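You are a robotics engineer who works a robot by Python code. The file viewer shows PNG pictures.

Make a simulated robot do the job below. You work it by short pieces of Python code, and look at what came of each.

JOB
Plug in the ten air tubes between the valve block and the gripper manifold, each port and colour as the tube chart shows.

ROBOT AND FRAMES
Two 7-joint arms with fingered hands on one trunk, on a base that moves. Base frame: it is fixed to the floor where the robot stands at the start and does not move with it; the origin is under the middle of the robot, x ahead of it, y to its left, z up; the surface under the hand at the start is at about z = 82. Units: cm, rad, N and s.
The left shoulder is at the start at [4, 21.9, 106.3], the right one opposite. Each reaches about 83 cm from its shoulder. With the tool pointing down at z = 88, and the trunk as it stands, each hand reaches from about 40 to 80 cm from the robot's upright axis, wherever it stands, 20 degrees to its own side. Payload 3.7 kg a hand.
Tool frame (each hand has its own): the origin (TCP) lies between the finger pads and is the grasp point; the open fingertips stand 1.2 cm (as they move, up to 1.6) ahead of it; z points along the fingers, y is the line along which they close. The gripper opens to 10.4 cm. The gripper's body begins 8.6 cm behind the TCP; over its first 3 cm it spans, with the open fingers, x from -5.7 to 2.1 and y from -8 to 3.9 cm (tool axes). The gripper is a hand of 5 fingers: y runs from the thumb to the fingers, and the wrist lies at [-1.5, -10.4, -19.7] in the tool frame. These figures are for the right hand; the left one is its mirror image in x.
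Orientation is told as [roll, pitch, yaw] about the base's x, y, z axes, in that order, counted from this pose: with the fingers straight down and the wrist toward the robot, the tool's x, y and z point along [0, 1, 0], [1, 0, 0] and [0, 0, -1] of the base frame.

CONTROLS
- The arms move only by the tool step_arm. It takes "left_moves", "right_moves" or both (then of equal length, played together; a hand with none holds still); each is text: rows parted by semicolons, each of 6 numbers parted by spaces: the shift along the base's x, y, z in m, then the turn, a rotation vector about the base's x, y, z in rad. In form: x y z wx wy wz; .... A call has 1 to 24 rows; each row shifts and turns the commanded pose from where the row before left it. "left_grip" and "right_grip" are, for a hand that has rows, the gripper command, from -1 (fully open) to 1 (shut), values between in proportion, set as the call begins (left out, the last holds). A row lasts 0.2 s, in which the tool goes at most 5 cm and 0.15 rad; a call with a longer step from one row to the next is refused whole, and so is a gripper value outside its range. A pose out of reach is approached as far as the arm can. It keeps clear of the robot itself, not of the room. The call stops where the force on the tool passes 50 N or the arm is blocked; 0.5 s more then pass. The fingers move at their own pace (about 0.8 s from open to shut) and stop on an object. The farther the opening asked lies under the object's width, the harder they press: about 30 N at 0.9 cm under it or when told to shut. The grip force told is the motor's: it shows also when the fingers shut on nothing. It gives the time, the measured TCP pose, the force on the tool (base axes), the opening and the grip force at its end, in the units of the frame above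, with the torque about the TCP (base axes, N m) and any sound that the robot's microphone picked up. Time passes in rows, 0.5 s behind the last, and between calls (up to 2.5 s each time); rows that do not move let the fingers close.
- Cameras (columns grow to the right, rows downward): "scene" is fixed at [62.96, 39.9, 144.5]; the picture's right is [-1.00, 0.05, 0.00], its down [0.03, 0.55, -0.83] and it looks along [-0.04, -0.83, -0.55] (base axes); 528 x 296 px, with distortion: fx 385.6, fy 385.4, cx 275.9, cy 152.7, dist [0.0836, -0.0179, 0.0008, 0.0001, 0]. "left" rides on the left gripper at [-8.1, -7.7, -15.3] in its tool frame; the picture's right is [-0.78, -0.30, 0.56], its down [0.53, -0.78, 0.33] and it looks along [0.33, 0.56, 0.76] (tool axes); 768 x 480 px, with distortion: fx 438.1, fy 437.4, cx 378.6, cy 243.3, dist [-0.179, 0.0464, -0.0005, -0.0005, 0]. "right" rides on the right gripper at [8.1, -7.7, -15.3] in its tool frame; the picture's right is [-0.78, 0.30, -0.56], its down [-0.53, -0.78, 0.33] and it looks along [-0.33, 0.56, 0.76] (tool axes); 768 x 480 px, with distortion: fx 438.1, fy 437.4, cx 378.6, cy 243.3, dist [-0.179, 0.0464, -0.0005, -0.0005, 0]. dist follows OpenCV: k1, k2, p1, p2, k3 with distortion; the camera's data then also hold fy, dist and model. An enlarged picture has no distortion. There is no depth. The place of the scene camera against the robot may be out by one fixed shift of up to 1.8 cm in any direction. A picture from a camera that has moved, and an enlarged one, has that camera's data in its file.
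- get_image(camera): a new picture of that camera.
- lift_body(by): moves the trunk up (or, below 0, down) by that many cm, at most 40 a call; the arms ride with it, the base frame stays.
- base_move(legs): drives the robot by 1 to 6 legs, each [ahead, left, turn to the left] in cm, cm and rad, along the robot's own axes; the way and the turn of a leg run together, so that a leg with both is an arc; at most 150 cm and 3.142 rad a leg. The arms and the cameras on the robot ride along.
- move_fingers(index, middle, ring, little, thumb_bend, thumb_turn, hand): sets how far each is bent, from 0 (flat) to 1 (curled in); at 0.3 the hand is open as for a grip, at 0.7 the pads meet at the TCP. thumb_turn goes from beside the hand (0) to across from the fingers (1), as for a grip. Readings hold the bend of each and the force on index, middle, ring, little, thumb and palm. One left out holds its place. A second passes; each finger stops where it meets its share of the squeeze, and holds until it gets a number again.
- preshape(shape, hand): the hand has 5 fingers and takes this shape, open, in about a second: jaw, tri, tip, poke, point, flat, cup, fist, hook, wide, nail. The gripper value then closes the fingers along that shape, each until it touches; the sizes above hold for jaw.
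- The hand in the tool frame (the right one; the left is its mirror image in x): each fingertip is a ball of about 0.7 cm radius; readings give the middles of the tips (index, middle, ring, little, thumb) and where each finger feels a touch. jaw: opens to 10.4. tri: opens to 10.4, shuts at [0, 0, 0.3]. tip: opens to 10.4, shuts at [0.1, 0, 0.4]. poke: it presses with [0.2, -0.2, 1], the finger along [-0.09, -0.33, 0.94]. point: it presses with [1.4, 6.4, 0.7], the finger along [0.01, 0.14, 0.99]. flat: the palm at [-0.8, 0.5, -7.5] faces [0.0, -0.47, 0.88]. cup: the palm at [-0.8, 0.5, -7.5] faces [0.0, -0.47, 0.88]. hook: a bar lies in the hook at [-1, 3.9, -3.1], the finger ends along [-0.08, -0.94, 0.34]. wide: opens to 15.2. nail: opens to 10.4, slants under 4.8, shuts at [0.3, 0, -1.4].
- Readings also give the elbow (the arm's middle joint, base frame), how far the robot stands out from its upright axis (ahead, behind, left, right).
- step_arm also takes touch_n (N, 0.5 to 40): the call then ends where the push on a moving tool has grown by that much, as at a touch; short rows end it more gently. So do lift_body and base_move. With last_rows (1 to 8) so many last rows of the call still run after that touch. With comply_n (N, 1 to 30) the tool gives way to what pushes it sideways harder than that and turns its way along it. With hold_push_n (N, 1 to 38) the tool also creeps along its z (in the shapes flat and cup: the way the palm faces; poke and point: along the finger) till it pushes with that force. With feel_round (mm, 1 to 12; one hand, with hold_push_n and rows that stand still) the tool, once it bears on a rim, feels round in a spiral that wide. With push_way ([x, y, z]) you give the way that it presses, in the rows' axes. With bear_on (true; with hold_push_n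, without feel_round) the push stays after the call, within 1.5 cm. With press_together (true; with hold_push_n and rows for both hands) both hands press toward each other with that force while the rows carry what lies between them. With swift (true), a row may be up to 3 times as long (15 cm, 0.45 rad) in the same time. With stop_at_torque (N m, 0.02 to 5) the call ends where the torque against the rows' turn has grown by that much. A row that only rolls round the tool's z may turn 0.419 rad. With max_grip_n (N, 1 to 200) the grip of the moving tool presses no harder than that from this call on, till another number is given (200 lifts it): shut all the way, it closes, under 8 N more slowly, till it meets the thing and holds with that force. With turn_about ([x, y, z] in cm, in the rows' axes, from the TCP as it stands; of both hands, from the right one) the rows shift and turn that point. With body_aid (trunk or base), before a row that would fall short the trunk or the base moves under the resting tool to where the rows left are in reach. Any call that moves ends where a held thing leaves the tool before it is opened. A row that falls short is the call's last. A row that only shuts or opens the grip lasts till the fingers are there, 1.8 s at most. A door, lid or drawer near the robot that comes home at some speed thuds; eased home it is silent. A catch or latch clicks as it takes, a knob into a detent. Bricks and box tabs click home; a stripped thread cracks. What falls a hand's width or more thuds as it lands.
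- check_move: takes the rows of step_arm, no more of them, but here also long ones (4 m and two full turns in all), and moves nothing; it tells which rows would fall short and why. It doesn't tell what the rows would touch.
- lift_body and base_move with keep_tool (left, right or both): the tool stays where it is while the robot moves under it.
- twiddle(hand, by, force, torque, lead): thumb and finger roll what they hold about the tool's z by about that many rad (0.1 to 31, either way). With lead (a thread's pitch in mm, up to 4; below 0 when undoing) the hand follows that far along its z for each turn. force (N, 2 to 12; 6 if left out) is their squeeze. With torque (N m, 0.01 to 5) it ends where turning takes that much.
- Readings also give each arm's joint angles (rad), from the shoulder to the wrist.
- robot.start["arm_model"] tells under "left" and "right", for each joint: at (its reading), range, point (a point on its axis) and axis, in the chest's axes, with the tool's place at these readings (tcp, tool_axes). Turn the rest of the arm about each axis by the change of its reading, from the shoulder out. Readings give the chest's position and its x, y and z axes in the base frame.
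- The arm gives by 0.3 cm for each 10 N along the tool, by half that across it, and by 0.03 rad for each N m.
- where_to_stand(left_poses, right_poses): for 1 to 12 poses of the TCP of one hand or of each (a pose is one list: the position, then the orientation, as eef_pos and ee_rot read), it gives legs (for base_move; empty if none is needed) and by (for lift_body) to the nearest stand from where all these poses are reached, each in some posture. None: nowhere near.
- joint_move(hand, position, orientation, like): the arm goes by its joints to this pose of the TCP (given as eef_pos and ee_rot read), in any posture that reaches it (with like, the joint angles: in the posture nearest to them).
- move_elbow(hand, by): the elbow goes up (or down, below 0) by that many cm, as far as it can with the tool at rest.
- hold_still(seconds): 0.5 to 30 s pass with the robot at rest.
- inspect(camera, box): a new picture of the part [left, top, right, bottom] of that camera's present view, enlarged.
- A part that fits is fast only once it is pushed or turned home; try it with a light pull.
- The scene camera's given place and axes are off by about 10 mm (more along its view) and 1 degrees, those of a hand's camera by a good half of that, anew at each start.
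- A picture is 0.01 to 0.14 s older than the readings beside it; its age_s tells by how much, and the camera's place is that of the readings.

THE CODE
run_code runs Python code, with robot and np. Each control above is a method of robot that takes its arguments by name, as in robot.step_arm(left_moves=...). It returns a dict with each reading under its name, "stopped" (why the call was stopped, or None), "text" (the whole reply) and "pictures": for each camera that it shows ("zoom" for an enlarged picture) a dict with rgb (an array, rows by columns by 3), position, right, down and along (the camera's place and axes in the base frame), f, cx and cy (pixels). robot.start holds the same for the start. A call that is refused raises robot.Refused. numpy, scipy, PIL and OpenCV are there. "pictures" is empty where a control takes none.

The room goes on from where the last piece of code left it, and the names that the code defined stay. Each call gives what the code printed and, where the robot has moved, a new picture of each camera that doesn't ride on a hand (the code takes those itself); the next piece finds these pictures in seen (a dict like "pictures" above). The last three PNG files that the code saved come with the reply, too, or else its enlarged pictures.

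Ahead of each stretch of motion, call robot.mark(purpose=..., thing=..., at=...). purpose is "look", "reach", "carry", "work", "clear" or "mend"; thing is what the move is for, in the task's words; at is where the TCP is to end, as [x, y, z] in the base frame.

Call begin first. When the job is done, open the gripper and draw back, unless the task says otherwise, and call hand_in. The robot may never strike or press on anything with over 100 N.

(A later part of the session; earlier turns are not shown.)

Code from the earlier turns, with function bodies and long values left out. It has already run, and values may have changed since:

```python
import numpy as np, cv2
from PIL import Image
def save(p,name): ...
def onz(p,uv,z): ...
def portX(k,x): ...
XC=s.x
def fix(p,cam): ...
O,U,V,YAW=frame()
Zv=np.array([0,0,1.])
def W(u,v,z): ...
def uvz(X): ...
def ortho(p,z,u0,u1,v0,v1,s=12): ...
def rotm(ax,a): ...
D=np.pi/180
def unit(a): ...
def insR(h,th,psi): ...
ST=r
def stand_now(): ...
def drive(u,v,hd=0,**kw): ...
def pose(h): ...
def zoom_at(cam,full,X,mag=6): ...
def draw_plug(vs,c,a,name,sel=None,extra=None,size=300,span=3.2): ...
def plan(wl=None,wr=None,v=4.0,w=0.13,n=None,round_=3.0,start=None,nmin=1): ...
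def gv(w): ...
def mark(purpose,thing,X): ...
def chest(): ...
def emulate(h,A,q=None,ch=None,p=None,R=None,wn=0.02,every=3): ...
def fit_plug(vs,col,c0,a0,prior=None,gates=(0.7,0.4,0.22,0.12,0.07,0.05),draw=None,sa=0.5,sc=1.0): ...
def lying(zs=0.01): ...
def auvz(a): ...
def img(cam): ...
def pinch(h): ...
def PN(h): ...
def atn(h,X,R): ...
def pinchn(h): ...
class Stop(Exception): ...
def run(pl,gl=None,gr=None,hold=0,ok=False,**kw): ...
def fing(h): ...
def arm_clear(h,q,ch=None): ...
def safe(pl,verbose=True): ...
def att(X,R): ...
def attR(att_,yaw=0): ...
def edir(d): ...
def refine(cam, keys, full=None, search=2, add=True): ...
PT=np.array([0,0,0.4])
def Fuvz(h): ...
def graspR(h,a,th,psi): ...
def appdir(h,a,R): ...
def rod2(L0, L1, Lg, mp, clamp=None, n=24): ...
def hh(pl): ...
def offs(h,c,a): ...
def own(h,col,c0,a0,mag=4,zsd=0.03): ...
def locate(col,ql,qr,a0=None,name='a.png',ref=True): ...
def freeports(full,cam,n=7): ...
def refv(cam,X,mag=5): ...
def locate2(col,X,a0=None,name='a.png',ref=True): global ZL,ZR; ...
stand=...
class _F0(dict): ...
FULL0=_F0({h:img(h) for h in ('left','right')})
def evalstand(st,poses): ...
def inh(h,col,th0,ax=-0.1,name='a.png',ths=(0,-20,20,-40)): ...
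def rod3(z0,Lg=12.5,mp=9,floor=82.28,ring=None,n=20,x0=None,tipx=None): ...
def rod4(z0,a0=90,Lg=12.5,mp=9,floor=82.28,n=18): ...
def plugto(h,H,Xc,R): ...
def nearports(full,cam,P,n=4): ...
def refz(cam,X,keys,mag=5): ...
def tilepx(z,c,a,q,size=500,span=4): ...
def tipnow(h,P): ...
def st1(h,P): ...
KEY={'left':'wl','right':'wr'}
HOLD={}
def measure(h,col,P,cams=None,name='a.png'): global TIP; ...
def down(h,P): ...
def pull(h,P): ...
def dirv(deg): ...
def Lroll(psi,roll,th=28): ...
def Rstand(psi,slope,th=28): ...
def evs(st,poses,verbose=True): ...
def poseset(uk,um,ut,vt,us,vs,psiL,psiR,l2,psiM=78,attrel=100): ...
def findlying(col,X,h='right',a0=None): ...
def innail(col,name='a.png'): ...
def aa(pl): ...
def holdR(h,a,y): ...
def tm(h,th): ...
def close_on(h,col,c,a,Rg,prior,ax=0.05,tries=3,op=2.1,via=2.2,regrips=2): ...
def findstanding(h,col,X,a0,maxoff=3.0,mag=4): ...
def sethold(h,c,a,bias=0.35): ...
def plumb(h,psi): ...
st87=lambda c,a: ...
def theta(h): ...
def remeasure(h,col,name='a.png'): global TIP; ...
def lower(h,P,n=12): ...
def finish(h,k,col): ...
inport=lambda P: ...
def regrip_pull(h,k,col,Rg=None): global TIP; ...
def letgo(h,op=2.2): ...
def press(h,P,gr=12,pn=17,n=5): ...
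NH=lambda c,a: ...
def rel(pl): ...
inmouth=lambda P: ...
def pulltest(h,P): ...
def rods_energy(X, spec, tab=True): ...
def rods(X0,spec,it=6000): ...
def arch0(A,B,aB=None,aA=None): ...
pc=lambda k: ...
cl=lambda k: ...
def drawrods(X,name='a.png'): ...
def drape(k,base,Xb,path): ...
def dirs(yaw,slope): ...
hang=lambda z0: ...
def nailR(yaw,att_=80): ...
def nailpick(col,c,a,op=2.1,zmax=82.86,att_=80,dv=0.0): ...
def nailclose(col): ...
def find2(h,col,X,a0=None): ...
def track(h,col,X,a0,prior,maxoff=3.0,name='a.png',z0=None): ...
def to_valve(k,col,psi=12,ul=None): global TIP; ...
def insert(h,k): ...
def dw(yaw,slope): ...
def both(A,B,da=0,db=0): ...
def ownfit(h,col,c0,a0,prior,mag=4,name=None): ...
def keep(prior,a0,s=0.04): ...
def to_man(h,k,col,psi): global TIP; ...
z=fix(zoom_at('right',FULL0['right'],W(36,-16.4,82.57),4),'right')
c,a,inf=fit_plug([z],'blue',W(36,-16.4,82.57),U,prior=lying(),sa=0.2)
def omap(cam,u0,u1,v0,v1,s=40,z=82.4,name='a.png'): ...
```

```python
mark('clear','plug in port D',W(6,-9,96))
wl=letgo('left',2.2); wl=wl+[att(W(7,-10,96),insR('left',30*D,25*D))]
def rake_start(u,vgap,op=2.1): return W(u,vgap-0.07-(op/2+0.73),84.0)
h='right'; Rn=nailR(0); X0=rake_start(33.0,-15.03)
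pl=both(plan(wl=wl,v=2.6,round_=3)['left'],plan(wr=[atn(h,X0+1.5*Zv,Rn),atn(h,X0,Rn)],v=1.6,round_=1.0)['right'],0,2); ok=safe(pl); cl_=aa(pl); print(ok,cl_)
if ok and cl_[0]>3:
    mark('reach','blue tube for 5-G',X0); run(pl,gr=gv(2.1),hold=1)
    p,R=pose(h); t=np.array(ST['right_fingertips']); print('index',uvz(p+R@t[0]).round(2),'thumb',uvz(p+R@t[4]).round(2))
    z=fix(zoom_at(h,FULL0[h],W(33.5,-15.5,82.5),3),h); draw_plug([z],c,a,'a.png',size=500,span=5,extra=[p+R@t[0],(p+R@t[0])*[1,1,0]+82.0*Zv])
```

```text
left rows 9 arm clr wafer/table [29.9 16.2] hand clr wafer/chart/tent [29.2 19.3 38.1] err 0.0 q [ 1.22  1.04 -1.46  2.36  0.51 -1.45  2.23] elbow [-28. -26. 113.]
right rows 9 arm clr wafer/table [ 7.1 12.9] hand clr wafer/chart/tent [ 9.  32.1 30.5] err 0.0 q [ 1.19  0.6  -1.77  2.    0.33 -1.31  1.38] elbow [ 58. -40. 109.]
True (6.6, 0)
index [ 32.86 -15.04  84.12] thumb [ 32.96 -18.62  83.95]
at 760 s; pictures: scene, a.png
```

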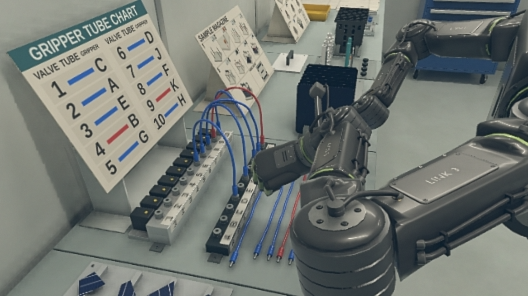

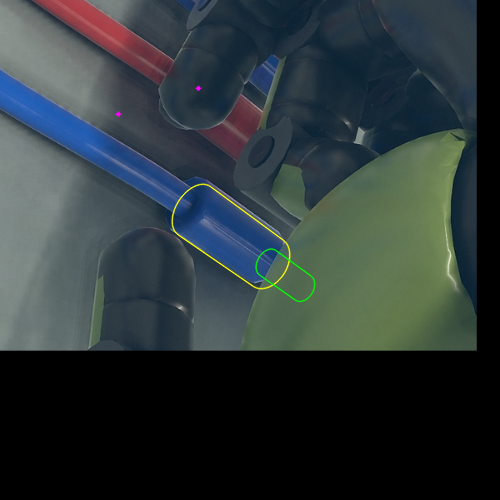

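```python
def rake(col,d=3.0,du=2.9,z=82.9):
    h='right'; dz=pinchn(h)[2]-z; mark('work','rake the tube clear of its neighbour',pose(h)[0]-dz*Zv-d*V)
    r=run({h:np.tile([0,0,-dz/400,0,0,0],(4,1))},touch_n=3); print(pinchn(h).round(2),Fuvz(h).round(1))
    if r['stopped'] and pinchn(h)[2]>83.15: raise Stop('rests on something')
    p,R=pose(h); X=p+R@PN(h); R2=nailR(-7)
    run(plan(wr=[atn(h,X-d*V,R),atn(h,X-(d-0.55)*V+0.4*U+0.7*Zv,R),atn(h,X-(d-0.55)*V+du*U+0.75*Zv,R2)],v=0.9,round_=0.3),hold=1)
    p,R=pose(h); X=p+R@PN(h); X[2]=82.57; FULL0[h]=img(h); save(FULL0[h],'b.png')
    z_=fix(zoom_at(h,FULL0[h],X,4),h); c,a,inf=fit_plug([z_],col,X,dw(-7,0),prior=lying(),sa=0.2); print(uvz(c).round(2),auvz(a).round(2),inf,pinchn(h).round(2)); draw_plug([z_],c,a,'a.png',size=450,span=5); return c,a,inf
c,a,inf=rake('blue')
```

```text
[ 33.16 -16.8   82.91] [0.  0.  0.3]
[ 35.97 -18.71  82.57] [ 0.99 -0.14  0.  ] {'n': [223], 'rms': [0.014], 'sd_tip': 0.034} [ 36.   -19.2   83.69]
at 763 s; pictures: scene, b.png, a.png
```

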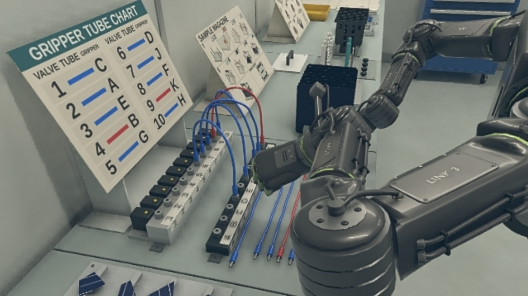

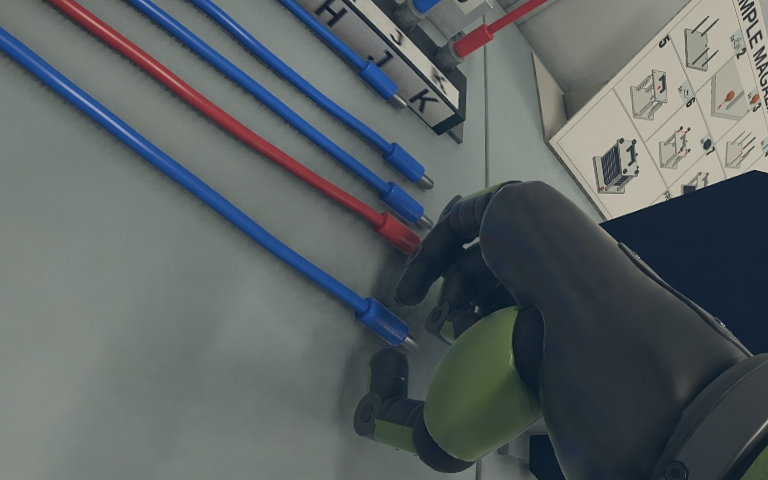

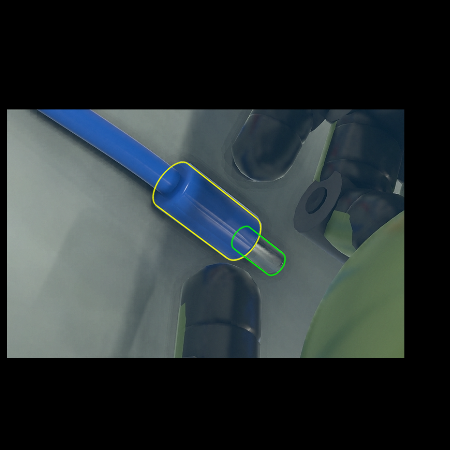

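```python
def naildown(col,c,zmax=82.86):
    h='right'; p,R=pose(h); pn=p+R@PN(h); e=c-pn; e[2]=0; e=e+0.06*unit(R[:,1]*[1,1,0])
    if np.linalg.norm(e)>1.2: raise Stop('far')
    n=int(np.ceil((pn[2]-82.3)/0.25))+1; A=np.tile([0,0,-0.0025,0,0,0],(n,1)).astype(float); A[0,:3]=e/100-0.001*Zv
    run({h:A},touch_n=4); print('down',pinchn(h).round(2),ST['right_finger forces'],ST.get('right_touch'),Fuvz(h).round(1))
    if pinchn(h)[2]>zmax: raise Stop('nails high')
    return nailclose(col)
mark('reach','blue tube for 5-G',c)
c2,a2=naildown('blue',c)
```

```text
["stopped in row 7 (right hand): the force on the tool changed by as much as was asked; the commanded pose now lies on the row's line, as far along as the tool got"]
down [ 35.89 -18.68  82.8 ] [0.0, 0.1, 0.1, 0.0, 1.4, 0.0] [None, None, None, None, [0.71, -2.22, -0.79]] [0.9 0.4 0.9]
open 0.68 grip 4.4
right tips [[0.36, 0.87, -1.39], [0.24, -1.18, -1.6]] F [4.4, 0.0, 0.0, 0.0, 4.3, 0.0] touch [[0.44, 0.41, -1.37], None, None, None, [0.27, -0.71, -1.5]] pinch [ 35.87 -18.72  84.19] touch z [np.float64(84.21), np.float64(84.27)]
nail hold: tool c [ 0.24 -0.16 -1.16] ahead of balls 0.34 a [-1.   -0.04  0.09] {'n': [134], 'rms': [0.023], 'sd_tip': 0.158}
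at 768 s; pictures: scene, a.png
```

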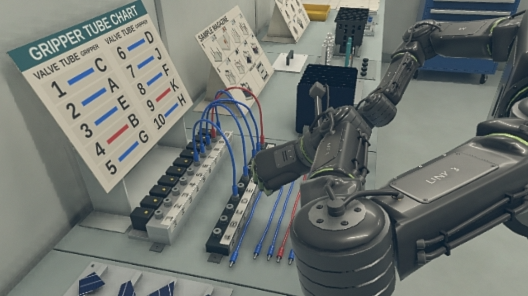

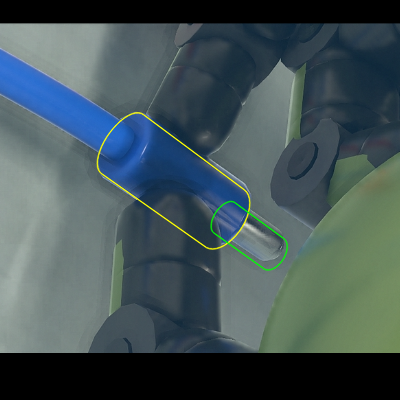

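```python
def lift_stand(col,vt,ut=33.5,zt=117.0,dl=8):
    Rg=graspR('left',-Zv,27*D,10*D); p,R=pose('right'); X=p+R@PN('right')
    wr=[atn('right',X+7*Zv-1.0*V-0.7*U,R),atn('right',W(ut,vt,zt),attR(72,0))]
    wl=[att(W(ut-18,vt+5,95),Rg),att(W(ut-16.3,vt+0.3,89.0),Rg)]
    pl=both(plan(wl=wl,v=2.0,round_=4)['left'],plan(wr=wr,v=2.4,round_=5)['right'],dl+3,0); ok=safe(pl); cl_=aa(pl); print(ok,cl_)
    if not ok or cl_[0]<3.5: raise Stop('unsafe')
    mark('carry',col+' tube, lifted till its far plug stands',W(ut,vt,zt))
    run(pl,gr=1,max_grip_n=8,hold=1); fing('right')
    FULL0['left']=img('left'); save(FULL0['left'],'b.png')
    return track('left',col,W(ut-12.3,vt,84.35),-Zv,stand,maxoff=4.5)
c,a,inf=lift_stand('blue',-22.0)
```

```text
left rows 22 arm clr wafer/table [37.  13.8] hand clr wafer/chart/tent [29.  27.7 47.2] err 0.0 q [ 0.97  0.67 -1.57  2.42  0.19 -1.67  2.22] elbow [-19. -24. 104.]
right rows 22 arm clr wafer/table [ 8.4 14.2] hand clr wafer/chart/tent [ 8.1 34.1 31.1] err 0.0 q [ 2.13  0.6  -1.58  2.15  1.42 -1.64  1.16] elbow [ 57. -42. 134.]
True (12.2, 13)
right tips [[0.45, 0.77, -1.24], [0.33, -1.35, -1.47]] F [6.7, 0.1, 0.0, 0.0, 6.7, 0.0] touch [[0.39, 0.35, -1.3], None, None, None, [0.28, -0.77, -1.41]] pinch [ 33.66 -21.96 116.92] touch z [np.float64(116.83), np.float64(116.97)]
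772.5 [ 22.51 -22.59  84.37] [-0.07 -0.03 -1.  ] {'n': [147], 'rms': [0.017], 'sd_tip': 0.047}
at 773 s; pictures: scene, b.png, a.png
```

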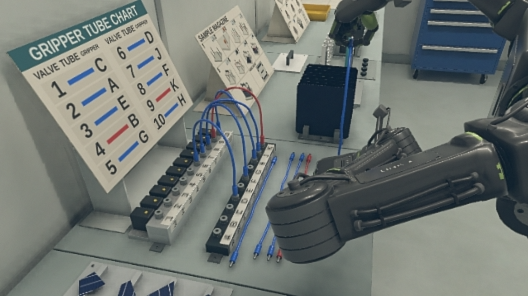

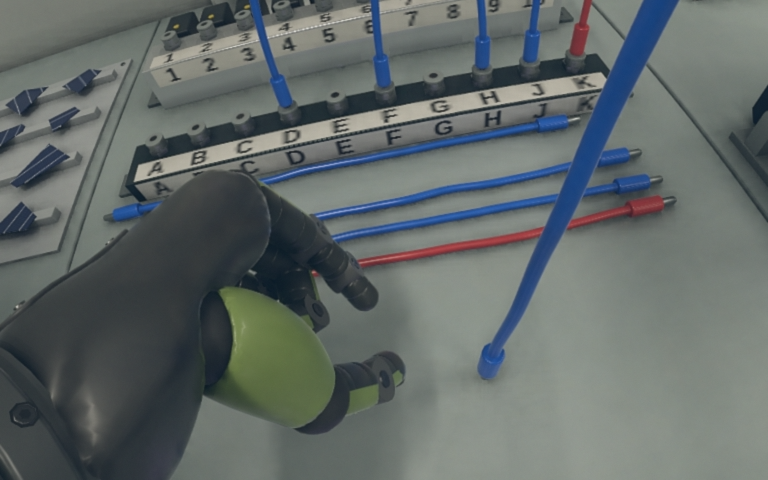

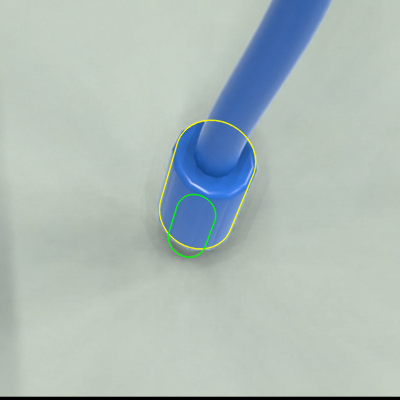

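```python
def take1(col,c,a):
    h='left'; c0=c; c,a,inf=track(h,col,c,a,stand,name='c.png')
    if inf['n'][0]<60 or np.linalg.norm(c-c0)>0.25: raise Stop('moved or poor fit')
    c,a,c4,a4=find2(h,col,c,a); zc=c4[2]-0.45; prior=stand if zc<84.8 else hang(zc)
    if zc>=84.8: c,a,inf=track(h,col,c4,a4,prior,z0=zc)
    mark('reach','valve-end plug of the '+col+' tube',c)
    return close_on(h,col,c,a,graspR(h,a,28*D,10*D),prior,op=2.1,ax=0.3)
GATES=(0.6,0.35,0.2,0.1,0.06)
cL,aL=take1('blue',c,a)
```

```text
772.5 [ 22.51 -22.59  84.37] [-0.06 -0.03 -1.  ] {'n': [144], 'rms': [0.017], 'sd_tip': 0.046}
standing [ 22.51 -22.6   84.37] [-0.07 -0.04 -1.  ] {'n': [148], 'rms': [0.016], 'sd_tip': 0.046} 
free [ 22.52 -22.59  84.33] [-0.07 -0.04 -1.  ] {'n': [148], 'rms': [0.016], 'sd_tip': 0.503} tip z 81.79
774.1 offs [ 0.45 -0.08  0.08] [ 22.29 -22.5   84.38] [-0.05 -0.04 -1.  ] [170]
774.8 offs [ 0.13  0.09 -0.15] [ 22.3  -22.64  84.38] [-0.06 -0.02 -1.  ] [169]
776.1 3.5 grip 3.2 3.8 open 0.8 (0.03, 0.1) [-0.06  1.06  0.37] [ 0.   -1.16  0.29]
776.8 8 grip 8.1 7.8 open 0.57 (-0.19, 0.13) [-0.15  1.02  0.38] [ 0.04 -1.11  0.36]
777.4 8 grip 7.7 7.9 open 0.56 (-0.14, 0.09) [-0.15  1.02  0.38] [ 0.04 -1.11  0.36]
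left c [ 22.35 -22.56  84.65] a [-0.06  0.01 -1.  ] tool c [-0.19 -0.06  0.34] axial -0.09 cross 0.11 theta 27.2 skew 2.5 [106]
post [-0.14  0.14 -0.06] [0.07, -0.03, -0.03] True
hold [-0.07 -0.04  0.58]
at 777 s; pictures: scene, c.png, a.png, b.png
```

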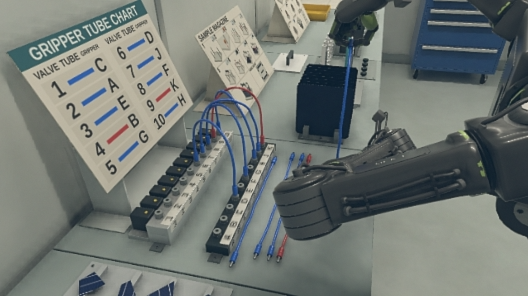

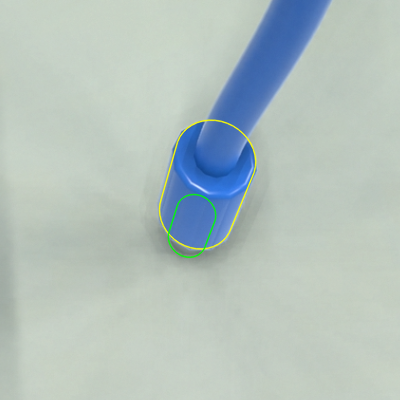

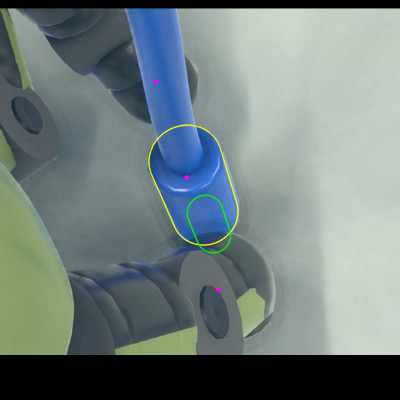

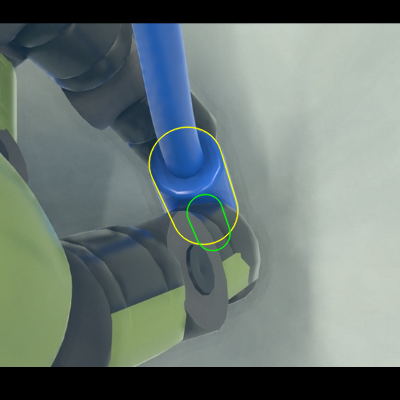

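```python
HOLD['left']=(HOLD['left'][0]-0.15*HOLD['left'][1],HOLD['left'][1])
pl,P5=to_valve('5','blue',ul=6.0); ok=safe(pl); cl_=aa(pl); print(ok,cl_); print(rel(pl)[::2])
if ok and cl_[0]>4:
    mark('carry','blue tube 5-G to valve port 5',P5+3.6*Zv)
    run(pl,hold=1); st1('left',P5); fing('right')
    cr=remeasure('left','blue'); print(tipnow('left',P5))
```

```text
left rows 18 arm clr wafer/table [31.3 15.2] hand clr wafer/chart/tent [23.   4.2 35.6] err 0.0 q [ 1.3   0.51 -1.39  1.13  0.9  -0.88  1.41] elbow [-13. -19. 112.]
right rows 18 arm clr wafer/table [26.2 36.9] hand clr wafer/chart/tent [21.7 21.7 22.7] err 0.0 q [ 1.93 -0.05 -1.73  0.77  1.31 -1.52  0.99] elbow [ 40. -31. 130.]
True (13.0, 17)
[[ 22. -22.  86.  12.   0.  32.  34.]
 [ 20. -19.  90.  13.   0.  30.  33.]
 [ 17. -15.  91.  14.  -1.  29.  32.]
 [ 13. -11.  93.  16.  -2.  28.  32.]
 [ 10.  -6.  93.  17.  -3.  27.  32.]
 [  8.  -0.  94.  17.  -5.  26.  32.]
 [  7.   5.  94.  19.  -7.  25.  32.]
 [ 10.  10.  93.  18.  -9.  25.  32.]
 [ 15.  13.  92.  17. -10.  24.  31.]]
782.4 tip [-0.08  0.08  1.66] F [ 0.3 -0.  -1.2] grip 8.1 [7.7, 0.0, 0.1, 0.0, 7.8, 0.0] (-0.18, 0.09) x -0.15 0.04
right tips [[0.45, 0.77, -1.24], [0.33, -1.35, -1.47]] F [7.0, 0.1, 0.0, 0.0, 6.8, 0.1] touch [[0.41, 0.38, -1.31], None, None, None, [0.28, -0.7, -1.27]] pinch [ 32.54   2.8  116.51] touch z [np.float64(116.44), np.float64(116.42)]
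left c [15.94 13.09 92.23] a [ 0.01 -0.01 -1.  ] tool c [-0.21 -0.08  0.34] axial -0.1 cross 0.12 theta 26.7 skew 2.2 [79]
   cross 0.16 grip 8.1
[-0.03  0.02  1.66]
at 782 s; pictures: scene, a.png
```

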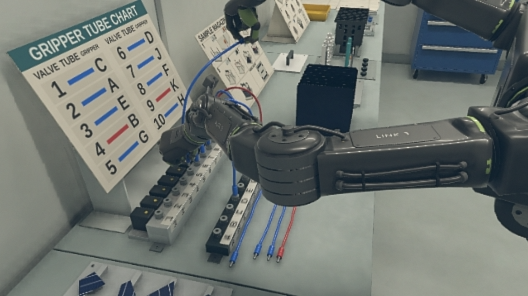

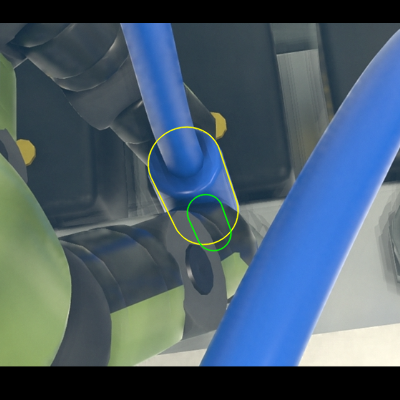

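```python
insert('left','5'); fing('right')
```

```text
hover [ 0.1  -0.02  0.6 ] [0.3 0.2 0.2]
["stopped in row 5 (left hand): the force on the tool changed by as much as was asked; the commanded pose now lies on the row's line, as far along as the tool got"]
784.6 tip [ 0.13  0.02 -0.01] F [ 0.4  0.2 -0.8] grip 8.0 [7.9, 0.0, 0.0, 0.1, 7.6, 0.1] (-0.05, 0.04) x -0.15 0.04
-0.01
785.7 tip [ 0.09  0.06 -0.37] F [-1.9 -1.1  6.1] grip 9.8 [10.5, 0.0, 0.1, 0.0, 11.5, 0.1] (0.01, 0.12) x -0.27 -0.1
['heard: snap']
787.1 tip [ 0.13 -0.01 -1.02] F [-2.8 -4.2 14.8] grip 12.2 [12.0, 0.0, 0.1, 0.1, 15.7, 0.0] (-0.08, -0.05) x -0.33 -0.21
snap True
789.0 tip [ 0.01 -0.28 -0.66] F [ 1.8  3.  -6.1] grip 12.0 [12.3, 0.1, 0.1, 0.0, 9.4, 0.1] (-0.14, 0.11) x -0.08 -0.02
790.0 tip [-0.02 -0.28 -0.61] F [ 1.9  3.2 -7.6] grip 12.2 [11.6, 0.0, 0.1, 0.0, 9.1, 0.1] (-0.07, 0.03) x -0.08 -0.02
holds True
right tips [[0.45, 0.77, -1.24], [0.28, -1.26, -1.51]] F [7.0, 0.0, 0.0, 0.1, 6.5, 0.1] touch [[0.3, 0.45, -1.25], None, None, None, [0.3, -0.63, -1.26]] pinch [ 32.63   2.85 116.54] touch z [np.float64(116.43), np.float64(116.44)]
at 790 s; pictures: scene
```

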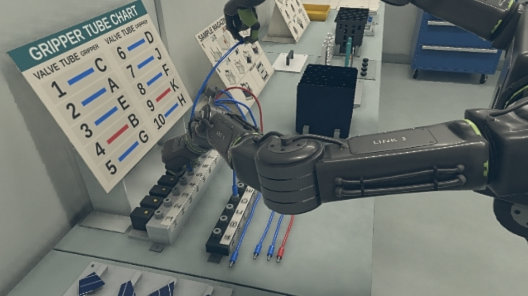

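```python
H=HOLD['right']=NH(*innail('blue'))
mark('clear','plug in valve port 5',W(0,2,98))
wl=letgo('left',2.2); wl=wl+[att(W(0,2,98),insR('left',31*D,18*D))]
wr=[plugto('right',H,W(32,-3,114),attR(88,-42)),plugto('right',H,W(30,-7,107),attR(100,-54)),plugto('right',H,W(25.5,-8.5,95),attR(115,-68))]
pl=both(plan(wl=wl,v=3.0,round_=4)['left'],plan(wr=wr,v=2.6,round_=4)['right'],0,1); ok=safe(pl); cl_=aa(pl); print(ok,cl_)
p2=plan(wr=wr+[plugto('right',H,W(23,-6.5,85.5),attR(122,-76))],v=2.8,round_=4); print(safe(p2))
if ok and cl_[0]>4:
    mark('carry','second plug of 5-G to the front of port G',W(23,-6.5,85.5)); run(pl)
    fing('right'); FULL0['right']=img('right'); save(FULL0['right'],'b.png')
```

```text
nail hold: tool c [ 0.36 -0.25 -1.25] ahead of balls 0.13 a [-1.   -0.01 -0.  ] {'n': [156], 'rms': [0.016], 'sd_tip': 0.165}
left rows 13 arm clr wafer/table [39.5 19.7] hand clr wafer/chart/tent [33.9  4.4 36.7] err 0.0 q [ 1.33  1.19 -1.43  1.94  0.83 -0.95  1.71] elbow [-31. -29. 116.]
right rows 13 arm clr wafer/table [12.2 22.5] hand clr wafer/chart/tent [16.1 21.8 22.8] err 0.0 q [ 1.52  0.17 -1.77  1.71  0.8  -1.69  2.67] elbow [ 47. -31. 117.]
True (12.8, 11)
right rows 15 arm clr wafer/table [ 6.2 11.7] hand clr wafer/chart/tent [16.  22.9 22.9] err 0.0 q [ 1.21  0.02 -1.76  1.43  0.47 -1.67  2.8 ] elbow [ 42. -31. 108.]
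True
right tips [[0.45, 0.77, -1.24], [0.23, -1.24, -1.44]] F [7.2, 0.0, 0.0, 0.0, 6.5, 0.0] touch [[0.17, 0.34, -1.23], None, None, None, [0.27, -0.68, -1.3]] pinch [25.84 -8.51 94.98] touch z [np.float64(94.84), np.float64(94.95)]
at 797 s; pictures: scene, a.png, b.png
```

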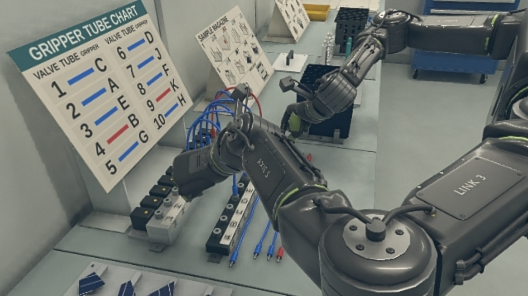

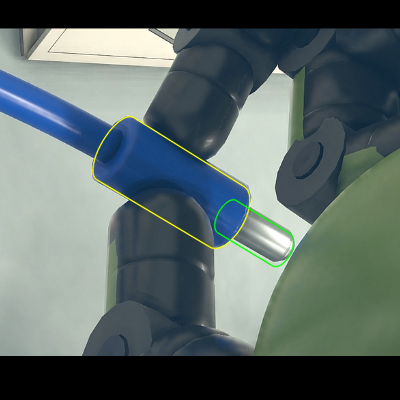

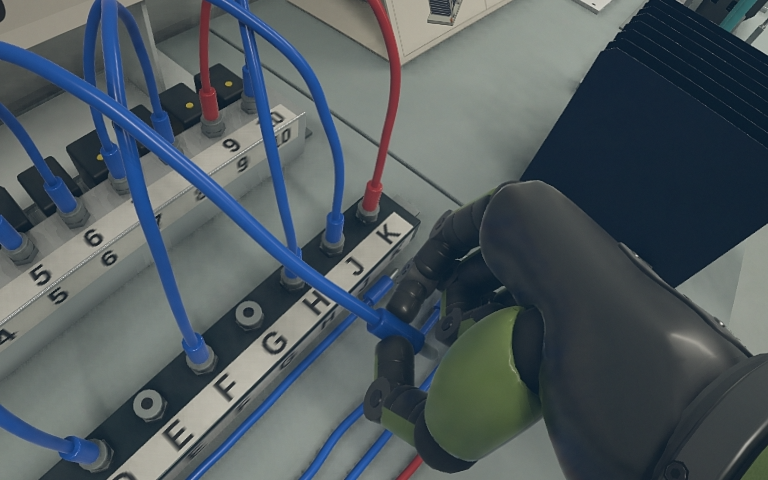

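```python
h='right'
pl=plan(wr=[plugto(h,H,W(23,-6.3,85.4),attR(122,-76))],v=2.2); run(pl); print(Fuvz(h).round(1))
run({h:np.zeros((2,6))},gr=gv(2.6),max_grip_n=5)
p,R=pose(h); mark('clear','second plug of 5-G',p-4.5*R[:,2]-2*V)
run(plan(wr=[(p-2.5*R[:,2]-0.3*V,R),(p-4.2*R[:,2]-2.2*V+0.5*U,attR(112,-68))],v=1.8,round_=1.2))
FULL0['right']=img('right'); save(FULL0['right'],'b.png')
```

```text
[ 0.3 -0.4 -0.3]
at 801 s; pictures: scene, b.png
```

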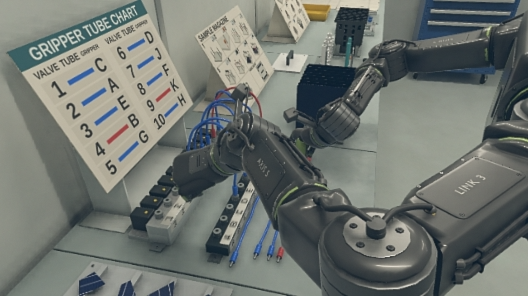

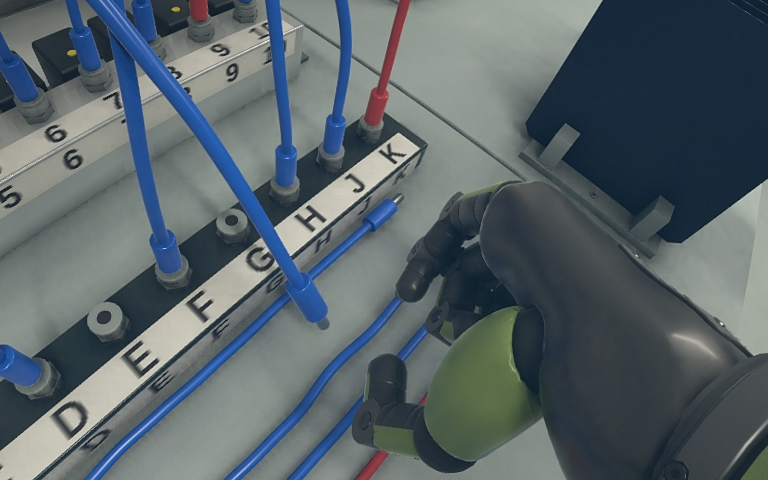

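```python
X=onz(fix(FULL0[h],h),[307,297],86.8); ZR1=fix(zoom_at(h,FULL0[h],X,6),h)
c,a,inf=fit_plug([ZR1],'blue',X,dw(-70,60),sa=0.25,sc=1.5,gates=(0.4,0.25,0.15,0.1,0.06,0.05)); print(uvz(c).round(2),auvz(a).round(2),inf); draw_plug([ZR1],c,a,'a.png',size=450,span=3)
Rg=graspR('left',a,29*D,72*D); b=appdir('left',a,Rg); Xp=c-0.4*Zv-4.0*b-1.5*a
wr=[atn(h,W(30,-19,96),nailR(-35,95)),atn(h,W(40,-24,101),nailR(0,75))]
wl=[att(W(9,-9,97),graspR('left',-Zv,31*D,40*D)),att(Xp,Rg)]
pl=both(plan(wl=wl,v=3.0,round_=4)['left'],plan(wr=wr,v=3.0,round_=3)['right'],3,0); ok=safe(pl); cl_=aa(pl); print(ok,cl_,uvz(Xp))
p2=plan(wl=wl+[att(c,Rg),att(portX('G',XC)+1.3*Zv,insR('left',29*D,80*D))],v=4); print(safe(p2))
```

```text
[22.88 -6.6  88.18] [ 0.13 -0.45 -0.88] {'n': [191], 'rms': [0.01], 'sd_tip': 0.381}
left rows 15 arm clr wafer/table [21.8 20.3] hand clr wafer/chart/tent [21.2 16.9 29.6] err 0.12 q [ 1.31  0.18 -1.42  1.41  1.09 -1.99  2.81] elbow [ -3. -19. 111.]
right rows 15 arm clr wafer/table [ 6.5 17.8] hand clr wafer/chart/tent [ 6.7 28.8 33.4] err 0.0 q [ 1.72  0.93 -1.78  2.46  0.78 -1.47  1.28] elbow [ 64. -47. 122.]
True (7.1, 9) [21.541 -9.421 90.702]
left rows 16 arm clr wafer/table [12.4 15.4] hand clr wafer/chart/tent [11.9 18.2 24.2] err 0.0 q [ 1.29 -0.08 -1.65  0.97  0.7  -1.83  2.89] elbow [  5. -21. 110.]
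left hand would fall short: row 7, 8, 9, 10, 11, 12, 13, 14, 15, 16 (row 7: the arm would meet the other arm; short by 0.8 cm and 0.052 rad; the last pose is in reach with the trunk moved by -5.0 cm; with body_aid the robot looks for a place from which the rows are in reach)
False
at 801 s; pictures: scene, a.png
```

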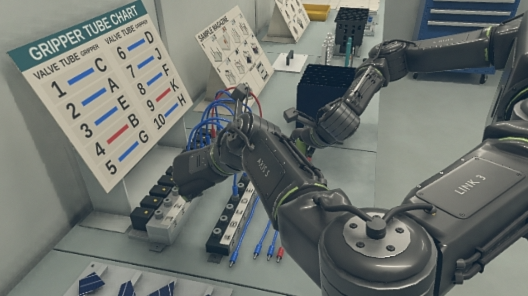

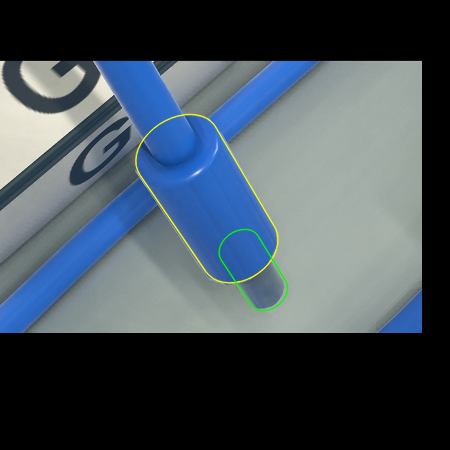

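```python
Rg=graspR('left',a,29*D,68*D); b=appdir('left',a,Rg); Xp=c-0.4*Zv-3.5*b-1.0*a
wl=[att(W(9,-9,97),graspR('left',-Zv,31*D,40*D)),att(Xp,Rg)]
pl=both(plan(wl=wl,v=3.0,round_=4)['left'],plan(wr=wr,v=3.0,round_=3)['right'],3,0); ok=safe(pl); cl_=aa(pl); print(ok,cl_,uvz(Xp))
if ok and cl_[0]>4:
    mark('reach','second plug of 5-G',c); run(pl,gl=gv(2.4),hold=1)
    FULL0['left']=img('left'); save(FULL0['left'],'b.png')
    ZL1=fix(zoom_at('left',FULL0['left'],c,6),'left')
    c1,a1,inf=fit_plug([ZL1],'blue',c,a,sa=0.25,sc=1.5); print('left alone',uvz(c1).round(2),auvz(a1).round(2),inf)
    c5,a5,inf=fit_plug([ZR1,ZL1],'blue',(c+c1)/2-0.4*Zv,a,sa=0.25,sc=1.5); print('two views',uvz(c5).round(2),auvz(a5).round(2),inf); draw_plug([ZR1,ZL1],c5,a5,'a.png',size=450,span=3)
```

```text
left rows 15 arm clr wafer/table [22.3 19.7] hand clr wafer/chart/tent [21.7 16.9 29.8] err 0.0 q [ 1.28  0.2  -1.4   1.45  1.04 -1.96  2.76] elbow [ -4. -19. 110.]
right rows 15 arm clr wafer/table [ 6.5 17.8] hand clr wafer/chart/tent [ 6.7 28.8 33.4] err 0.0 q [ 1.72  0.93 -1.78  2.46  0.78 -1.47  1.28] elbow [ 64. -47. 122.]
True (7.6, 9) [21.53  -9.155 90.   ]
left alone [22.99 -6.52 88.18] [ 0.13 -0.45 -0.89] {'n': [175], 'rms': [0.01], 'sd_tip': 0.41}
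two views [22.95 -6.55 87.98] [ 0.13 -0.45 -0.88] {'n': [191, 175], 'rms': [0.015, 0.011], 'sd_tip': 0.032}
at 806 s; pictures: scene, b.png, a.png
```

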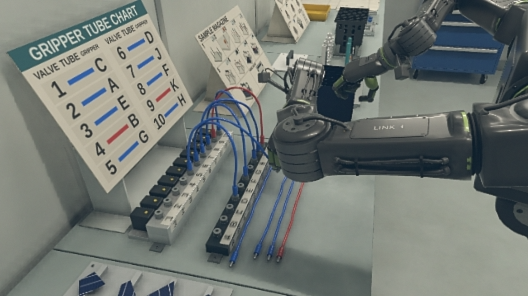

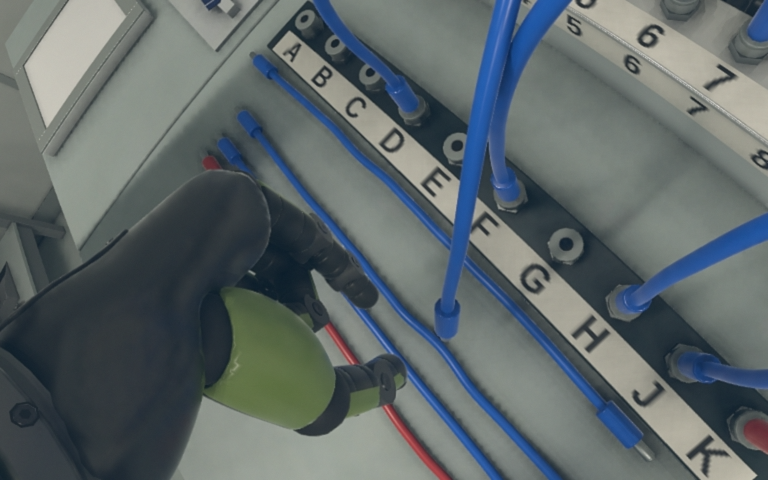

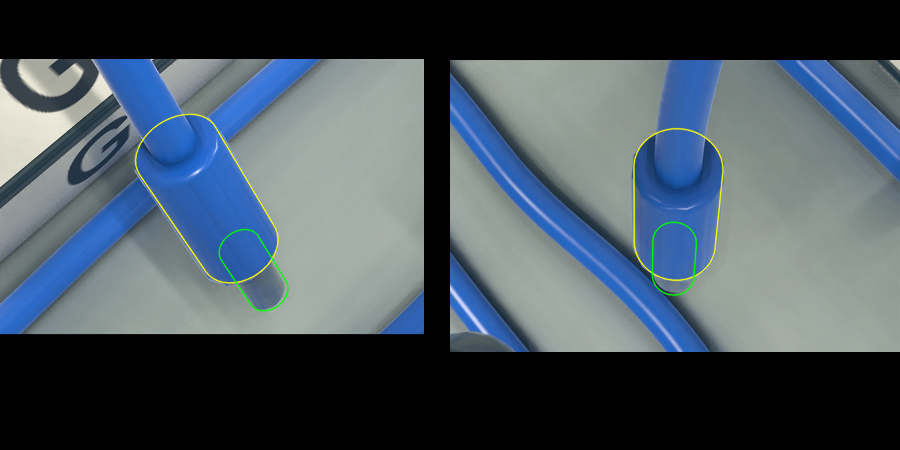

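```python
GATES=(0.35,0.2,0.1,0.06); c,a=c5,a5
cL,aL=close_on('left','blue',c,a,graspR('left',a,29*D,68*D),keep(hang(c[2]),a),op=2.1,ax=0.25,via=1.8)
```

```text
806.8 offs [ 0.2   0.2  -0.02] [22.8  -6.52 87.98] [ 0.13 -0.46 -0.88] [115]
807.5 offs [ 0.31  0.1  -0.02] [22.91 -6.57 87.98] [ 0.13 -0.46 -0.88] [116]
808.8 3.5 grip 2.9 3.6 open 0.42 (-0.03, 0.07) [-0.11  1.03  0.49] [ 0.01 -1.17  0.28]
809.5 8 grip 8.0 8.7 open 0.37 (-0.07, -0.0) [-0.11  0.89  0.51] [ 0.07 -1.04  0.29]
810.1 8 grip 8.2 8.6 open 0.5 (0.02, 0.01) [-0.12  0.99  0.43] [ 0.07 -1.23  0.3 ]
left c [22.99 -6.44 88.31] a [ 0.09 -0.45 -0.89] tool c [-0.1  -0.15  0.41] axial 0.0 cross 0.09 theta 29.6 skew 2.8 [73]
post [-0.05  0.11 -0.15] [0.02, -0.04, 0.01] True
hold [ 0.07 -0.13  0.72]
at 810 s; pictures: scene, a.png, b.png
```

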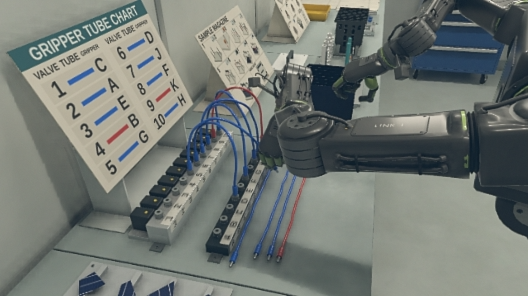

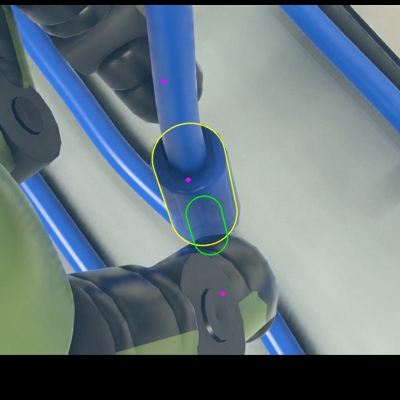

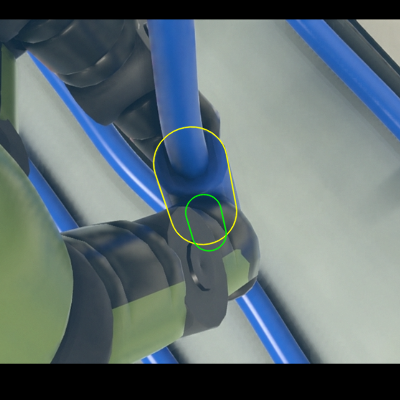

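```python
HOLD['left']=(HOLD['left'][0]-0.2*HOLD['left'][1],HOLD['left'][1])
cr=to_man('left','G','blue',81); print(ST['left joints'] if 'left joints' in ST else [k for k in ST if 'joint' in k])
FULL0['left']=img('left'); save(FULL0['left'],'b.png')
```

```text
left rows 7 arm clr wafer/table [14.1 18. ] hand clr wafer/chart/tent [13.5 19.2 25.1] err 0.0 q [ 1.32 -0.02 -1.62  1.07  0.74 -1.85  2.93] elbow [  4. -20. 111.]
812.1 tip [-0.07 -0.15  1.12] F [ 0.1 -0.2  0.1] grip 8.0 [7.9, 0.0, 0.1, 0.1, 8.1, 0.0] (-0.08, 0.01) x -0.1 -0.01
left c [23.87 -0.1  89.07] a [-0.02  0.03 -1.  ] tool c [-0.12 -0.06  0.47] axial 0.03 cross 0.09 theta 28.1 skew 4.0 [94]
   cross 0.15 grip 8.0
[-0.11 -0.05  1.12]
['left_joint angles', 'right_joint angles', "left joints allow a turn about the tool's z of"]
at 812 s; pictures: scene, a.png, b.png
```

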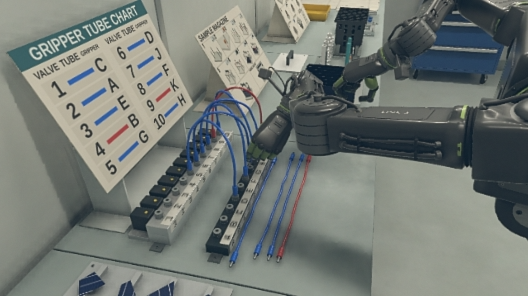

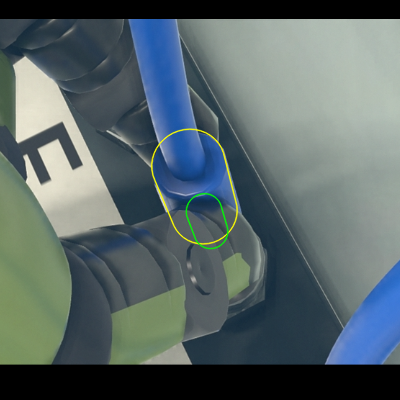

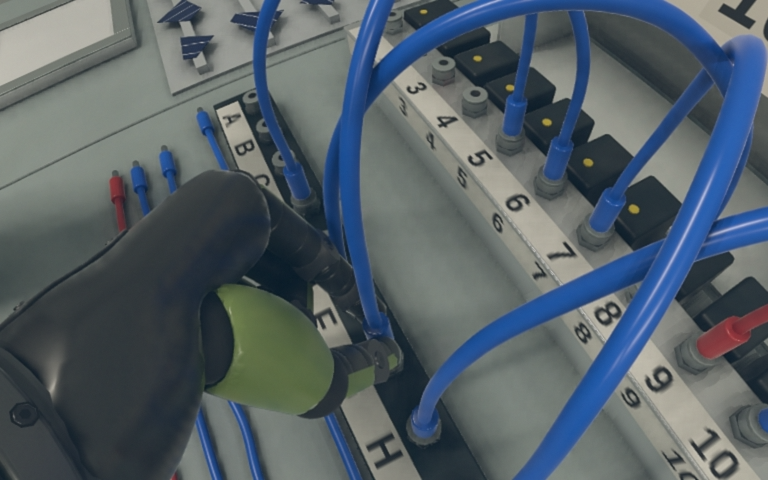

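```python
insert('left','G')
```

```text
hover [0.01 0.15 0.74] [0.8 0.1 0.3]
["stopped in row 6 (left hand): the force on the tool changed by as much as was asked; the commanded pose now lies on the row's line, as far along as the tool got"]
814.2 tip [-0.04  0.04  0.15] F [-1.3  0.4  0. ] grip 7.9 [8.4, 0.0, 0.1, 0.0, 7.7, 0.0] (0.03, -0.01) x -0.1 -0.01
0.15
815.1 tip [ 0.06 -0.   -0.28] F [-0.9 -0.7  7. ] grip 10.3 [11.5, 0.1, 0.0, 0.0, 10.4, 0.1] (0.01, 0.16) x -0.18 -0.01
['heard: snap']
816.5 tip [-0.06  0.1  -0.86] F [-1.6 -0.8 15.4] grip 12.0 [15.4, 0.1, 0.0, 0.0, 14.2, 0.0] (0.08, 0.09) x -0.11 -0.01
snap True
818.0 tip [ 0.01  0.05 -0.36] F [ 0.8  0.  -8.6] grip 12.0 [10.8, 0.0, 0.0, 0.1, 10.9, 0.1] (-0.17, -0.05) x -0.18 0.1
holds True
at 818 s; pictures: scene
```

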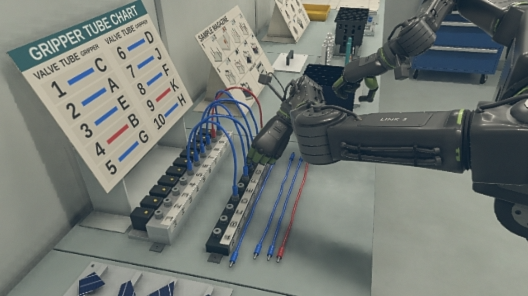

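```python
print('start',uvz([0,0,0]).round(1),-YAW, 'now',np.round(stand_now(),2))
c0_,Rc_=chest()
def try_stand(du,dv=0):
    ch=(c0_+du*U+dv*V,Rc_); out=[]
    def ev(h,wps,name):
        p,R=pose(h); p=p+du*U+dv*V
        A=plan(**{KEY[h]:wps},v=4,start={h:(p,R)})[h]; o=emulate(h,A,ch=ch,p=p,R=R,every=0); print(name,'err',round(max(x[2] for x in o[-3:]),2),o[-1][0].round(2),np.round(arm_clear(h,o[-1][0],ch)[:2],1))
    Hn=HOLD['right']
    ev('right',[atn('right',W(36,-17,82.8),nailR(-7))],'pick')
    ev('right',[atn('right',W(33,-7,82.8),nailR(-7))],'pick last')
    ev('right',[atn('right',W(31,-20,117),attR(72,0))],'lift')
    for u,y in ((7.5,-66),(0,-60),(15,-76),(7,-76)): ev('right',[atn('right',W(28,3,116.5),attR(80,-30)),plugto('right',Hn,W(u,-10,103),attR(104,-60)),plugto('right',Hn,W(u,-6.2,84.3),attR(121,y))],f'release {u}')
    w0=att(W(10,-10,97),insR('left',28*D,25*D))
    for u,v in ((20,-20),(17,-16),(15,-10)): ev('left',[w0,att(W(u,v,84.4),insR('left',28*D,10*D))],f'take {u},{v}')
    for k in '41': ev('left',[w0,att(portX(k,XC)+1.3*Zv,insR('left',28*D,12*D))],'valve '+k)
    for k,ps in (('E',81),('C',81),('B',58),('A',58)): ev('left',[w0,att(portX(k,XC)+1.3*Zv,insR('left',29*D,ps*D))],k)
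try_stand(-9)
```

```text
start [  1.5 -75.7   0. ] 0.29278182995298274 now [ 13.65 -58.73  -0.26 118.96]
pick err 0.0 [ 1.28  0.86 -1.86  1.97  0.34 -1.1   1.39] [ 9.  11.7]
pick last err 0.0 [ 1.3   0.58 -1.8   1.59  0.5  -1.02  1.27] [ 7.1 11.7]
lift err 0.0 [ 2.1   0.77 -1.6   2.1   1.37 -1.59  0.95] [31.  38.5]
release 7.5 err 0.0 [ 1.27 -0.12 -1.88  1.33  0.55 -1.53  2.77] [16.5 10.7]
release 0 err 0.0 [ 1.26 -0.31 -1.91  1.16  0.57 -1.46  2.72] [21.9 10.7]
release 15 err 0.0 [ 1.26  0.02 -1.84  1.41  0.54 -1.62  2.83] [12.7 10.7]
release 7 err 0.0 [ 1.26 -0.23 -1.88  1.19  0.62 -1.62  2.87] [19.4 10.7]
take 20,-20 err 0.0 [ 1.05  0.3  -1.7   2.    0.22 -1.59  2.35] [33.7 12.9]
take 17,-16 err 0.0 [ 1.09  0.43 -1.68  2.    0.25 -1.46  2.3 ] [36. 13.]
take 15,-10 err 0.0 [ 1.13  0.52 -1.65  1.9   0.31 -1.28  2.21] [37.9 13. ]
valve 4 err 0.0 [ 1.3   0.39 -1.48  1.06  0.8  -0.82  1.56] [41.7 18.2]
valve 1 err 0.0 [ 1.29  0.71 -1.49  1.26  0.9  -0.73  1.45] [53.4 18.2]
E err 0.0 [ 1.17 -0.12 -1.41  0.92  0.43 -1.9   2.78] [19.9 15.4]
C err 0.0 [ 1.13  0.17 -1.4   1.3   0.44 -1.98  2.8 ] [27.8 15.2]
B err 0.0 [ 1.14  0.49 -1.49  1.68  0.42 -1.74  2.6 ] [37.3 15.4]
A err 0.0 [ 1.13  0.61 -1.49  1.77  0.42 -1.7   2.59] [41.3 15.4]
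at 818 s; pictures: none, as the robot has not moved
```

```python
mark('clear','plug in port G',W(17,-12,96))
wl=letgo('left',2.1); wl=wl+[att(W(17,-12,96),insR('left',30*D,30*D))]
pl=plan(wl=wl,v=2.6,round_=3); ok=safe(pl); cl_=aa(pl); print(ok,cl_)
if ok and cl_[0]>3:
    run(pl)
    mark('reach','red tube for 4-B, stepping left',W(33,-14.6,84))
    s=stand_now(); r=drive(s[0]-9,s[1],s[2]); print(r['text'][:300])
    print(pinch('left'),pinchn('right'))
    FULL0['left']=img('left'); FULL0['right']=img('right'); save(FULL0['left'],'a.png'); save(FULL0['right'],'b.png')
    for cam in ('left','right'):
        fx,o=refine(cam,['A','B','C','E','1','2','3','4'],full=FULL0[cam],add=False); print(cam,{k:v.round(2).tolist() for k,v in o.items()})
```

```text
left rows 11 arm clr wafer/table [13.8 17.2] hand clr wafer/chart/tent [13.2 20.  25.5] err 1.67 q [ 1.4   0.61 -1.64  2.24  0.57 -1.73  2.55] elbow [-16. -19. 114.]
left hand would fall short: row 3, 4 (row 3: joint 6, 7 at its end (1 is at the shoulder); short by 0.9 cm and 0.0 rad; another posture of the arm reaches the last pose; with body_aid the robot looks for a place from which the rows are in reach)
False (1.4, 2)
at 821 s; pictures: scene
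```

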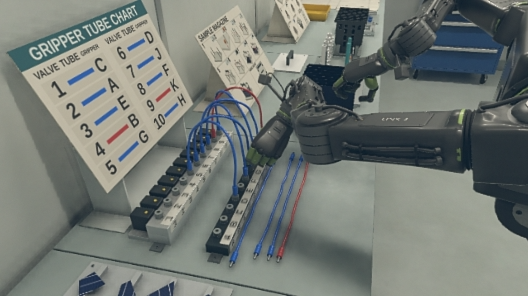

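```python
p,R=pose('left'); b=appdir('left',-Zv,R); X=p+R@PT
wl=[att(X+0.7*Zv-2.0*b,rotm(Zv,-5*D)@R),att(X+2.5*Zv-5.2*b-0.7*U,rotm(Zv,-22*D)@R),att(W(17,-12,96),insR('left',30*D,30*D))]
pl=plan(wl=wl,v=2.4,round_=2); ok=safe(pl); cl_=aa(pl); print(ok,cl_,aa({'left':np.zeros((1,6))}))
```

```text
left rows 9 arm clr wafer/table [14.3 16.9] hand clr wafer/chart/tent [13.7 19.9 25.8] err 0.0 q [ 1.31  0.61 -1.54  2.24  0.53 -1.77  2.48] elbow [-16. -20. 112.]
True (3.5, 1) (4.3, 0)
at 821 s; pictures: scene
```

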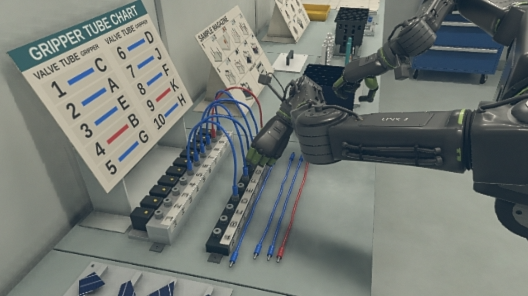

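```python
run(pl)
mark('reach','red tube for 4-B, stepping left',W(33,-14.6,84))
s=stand_now(); r=drive(s[0]-9,s[1],s[2])
print(pinch('left'),pinchn('right'))
FULL0['left']=img('left'); FULL0['right']=img('right'); save(FULL0['left'],'a.png'); save(FULL0['right'],'b.png')
for cam in ('left','right'):
    fx,o=refine(cam,['A','B','C','E','1','2','3','4'],full=FULL0[cam],add=False); print(cam,{k:v.round(2).tolist() for k,v in o.items()})
```

```text
drive None [  4.41 -58.85  -0.26 119.56]
[  7.754 -12.243  96.307] [ 30.782 -23.954 100.913]
left {'A': [0.09, -0.09], 'B': [0.09, -0.09], 'C': [0.09, -0.09], 'E': [0.11, -0.1], '1': [0.08, -0.13], '2': [0.08, -0.13], '3': [0.09, -0.14], '4': [0.1, -0.14]}
right {'E': [0.09, 0.17]}
at 825 s; pictures: scene, a.png, b.png
```

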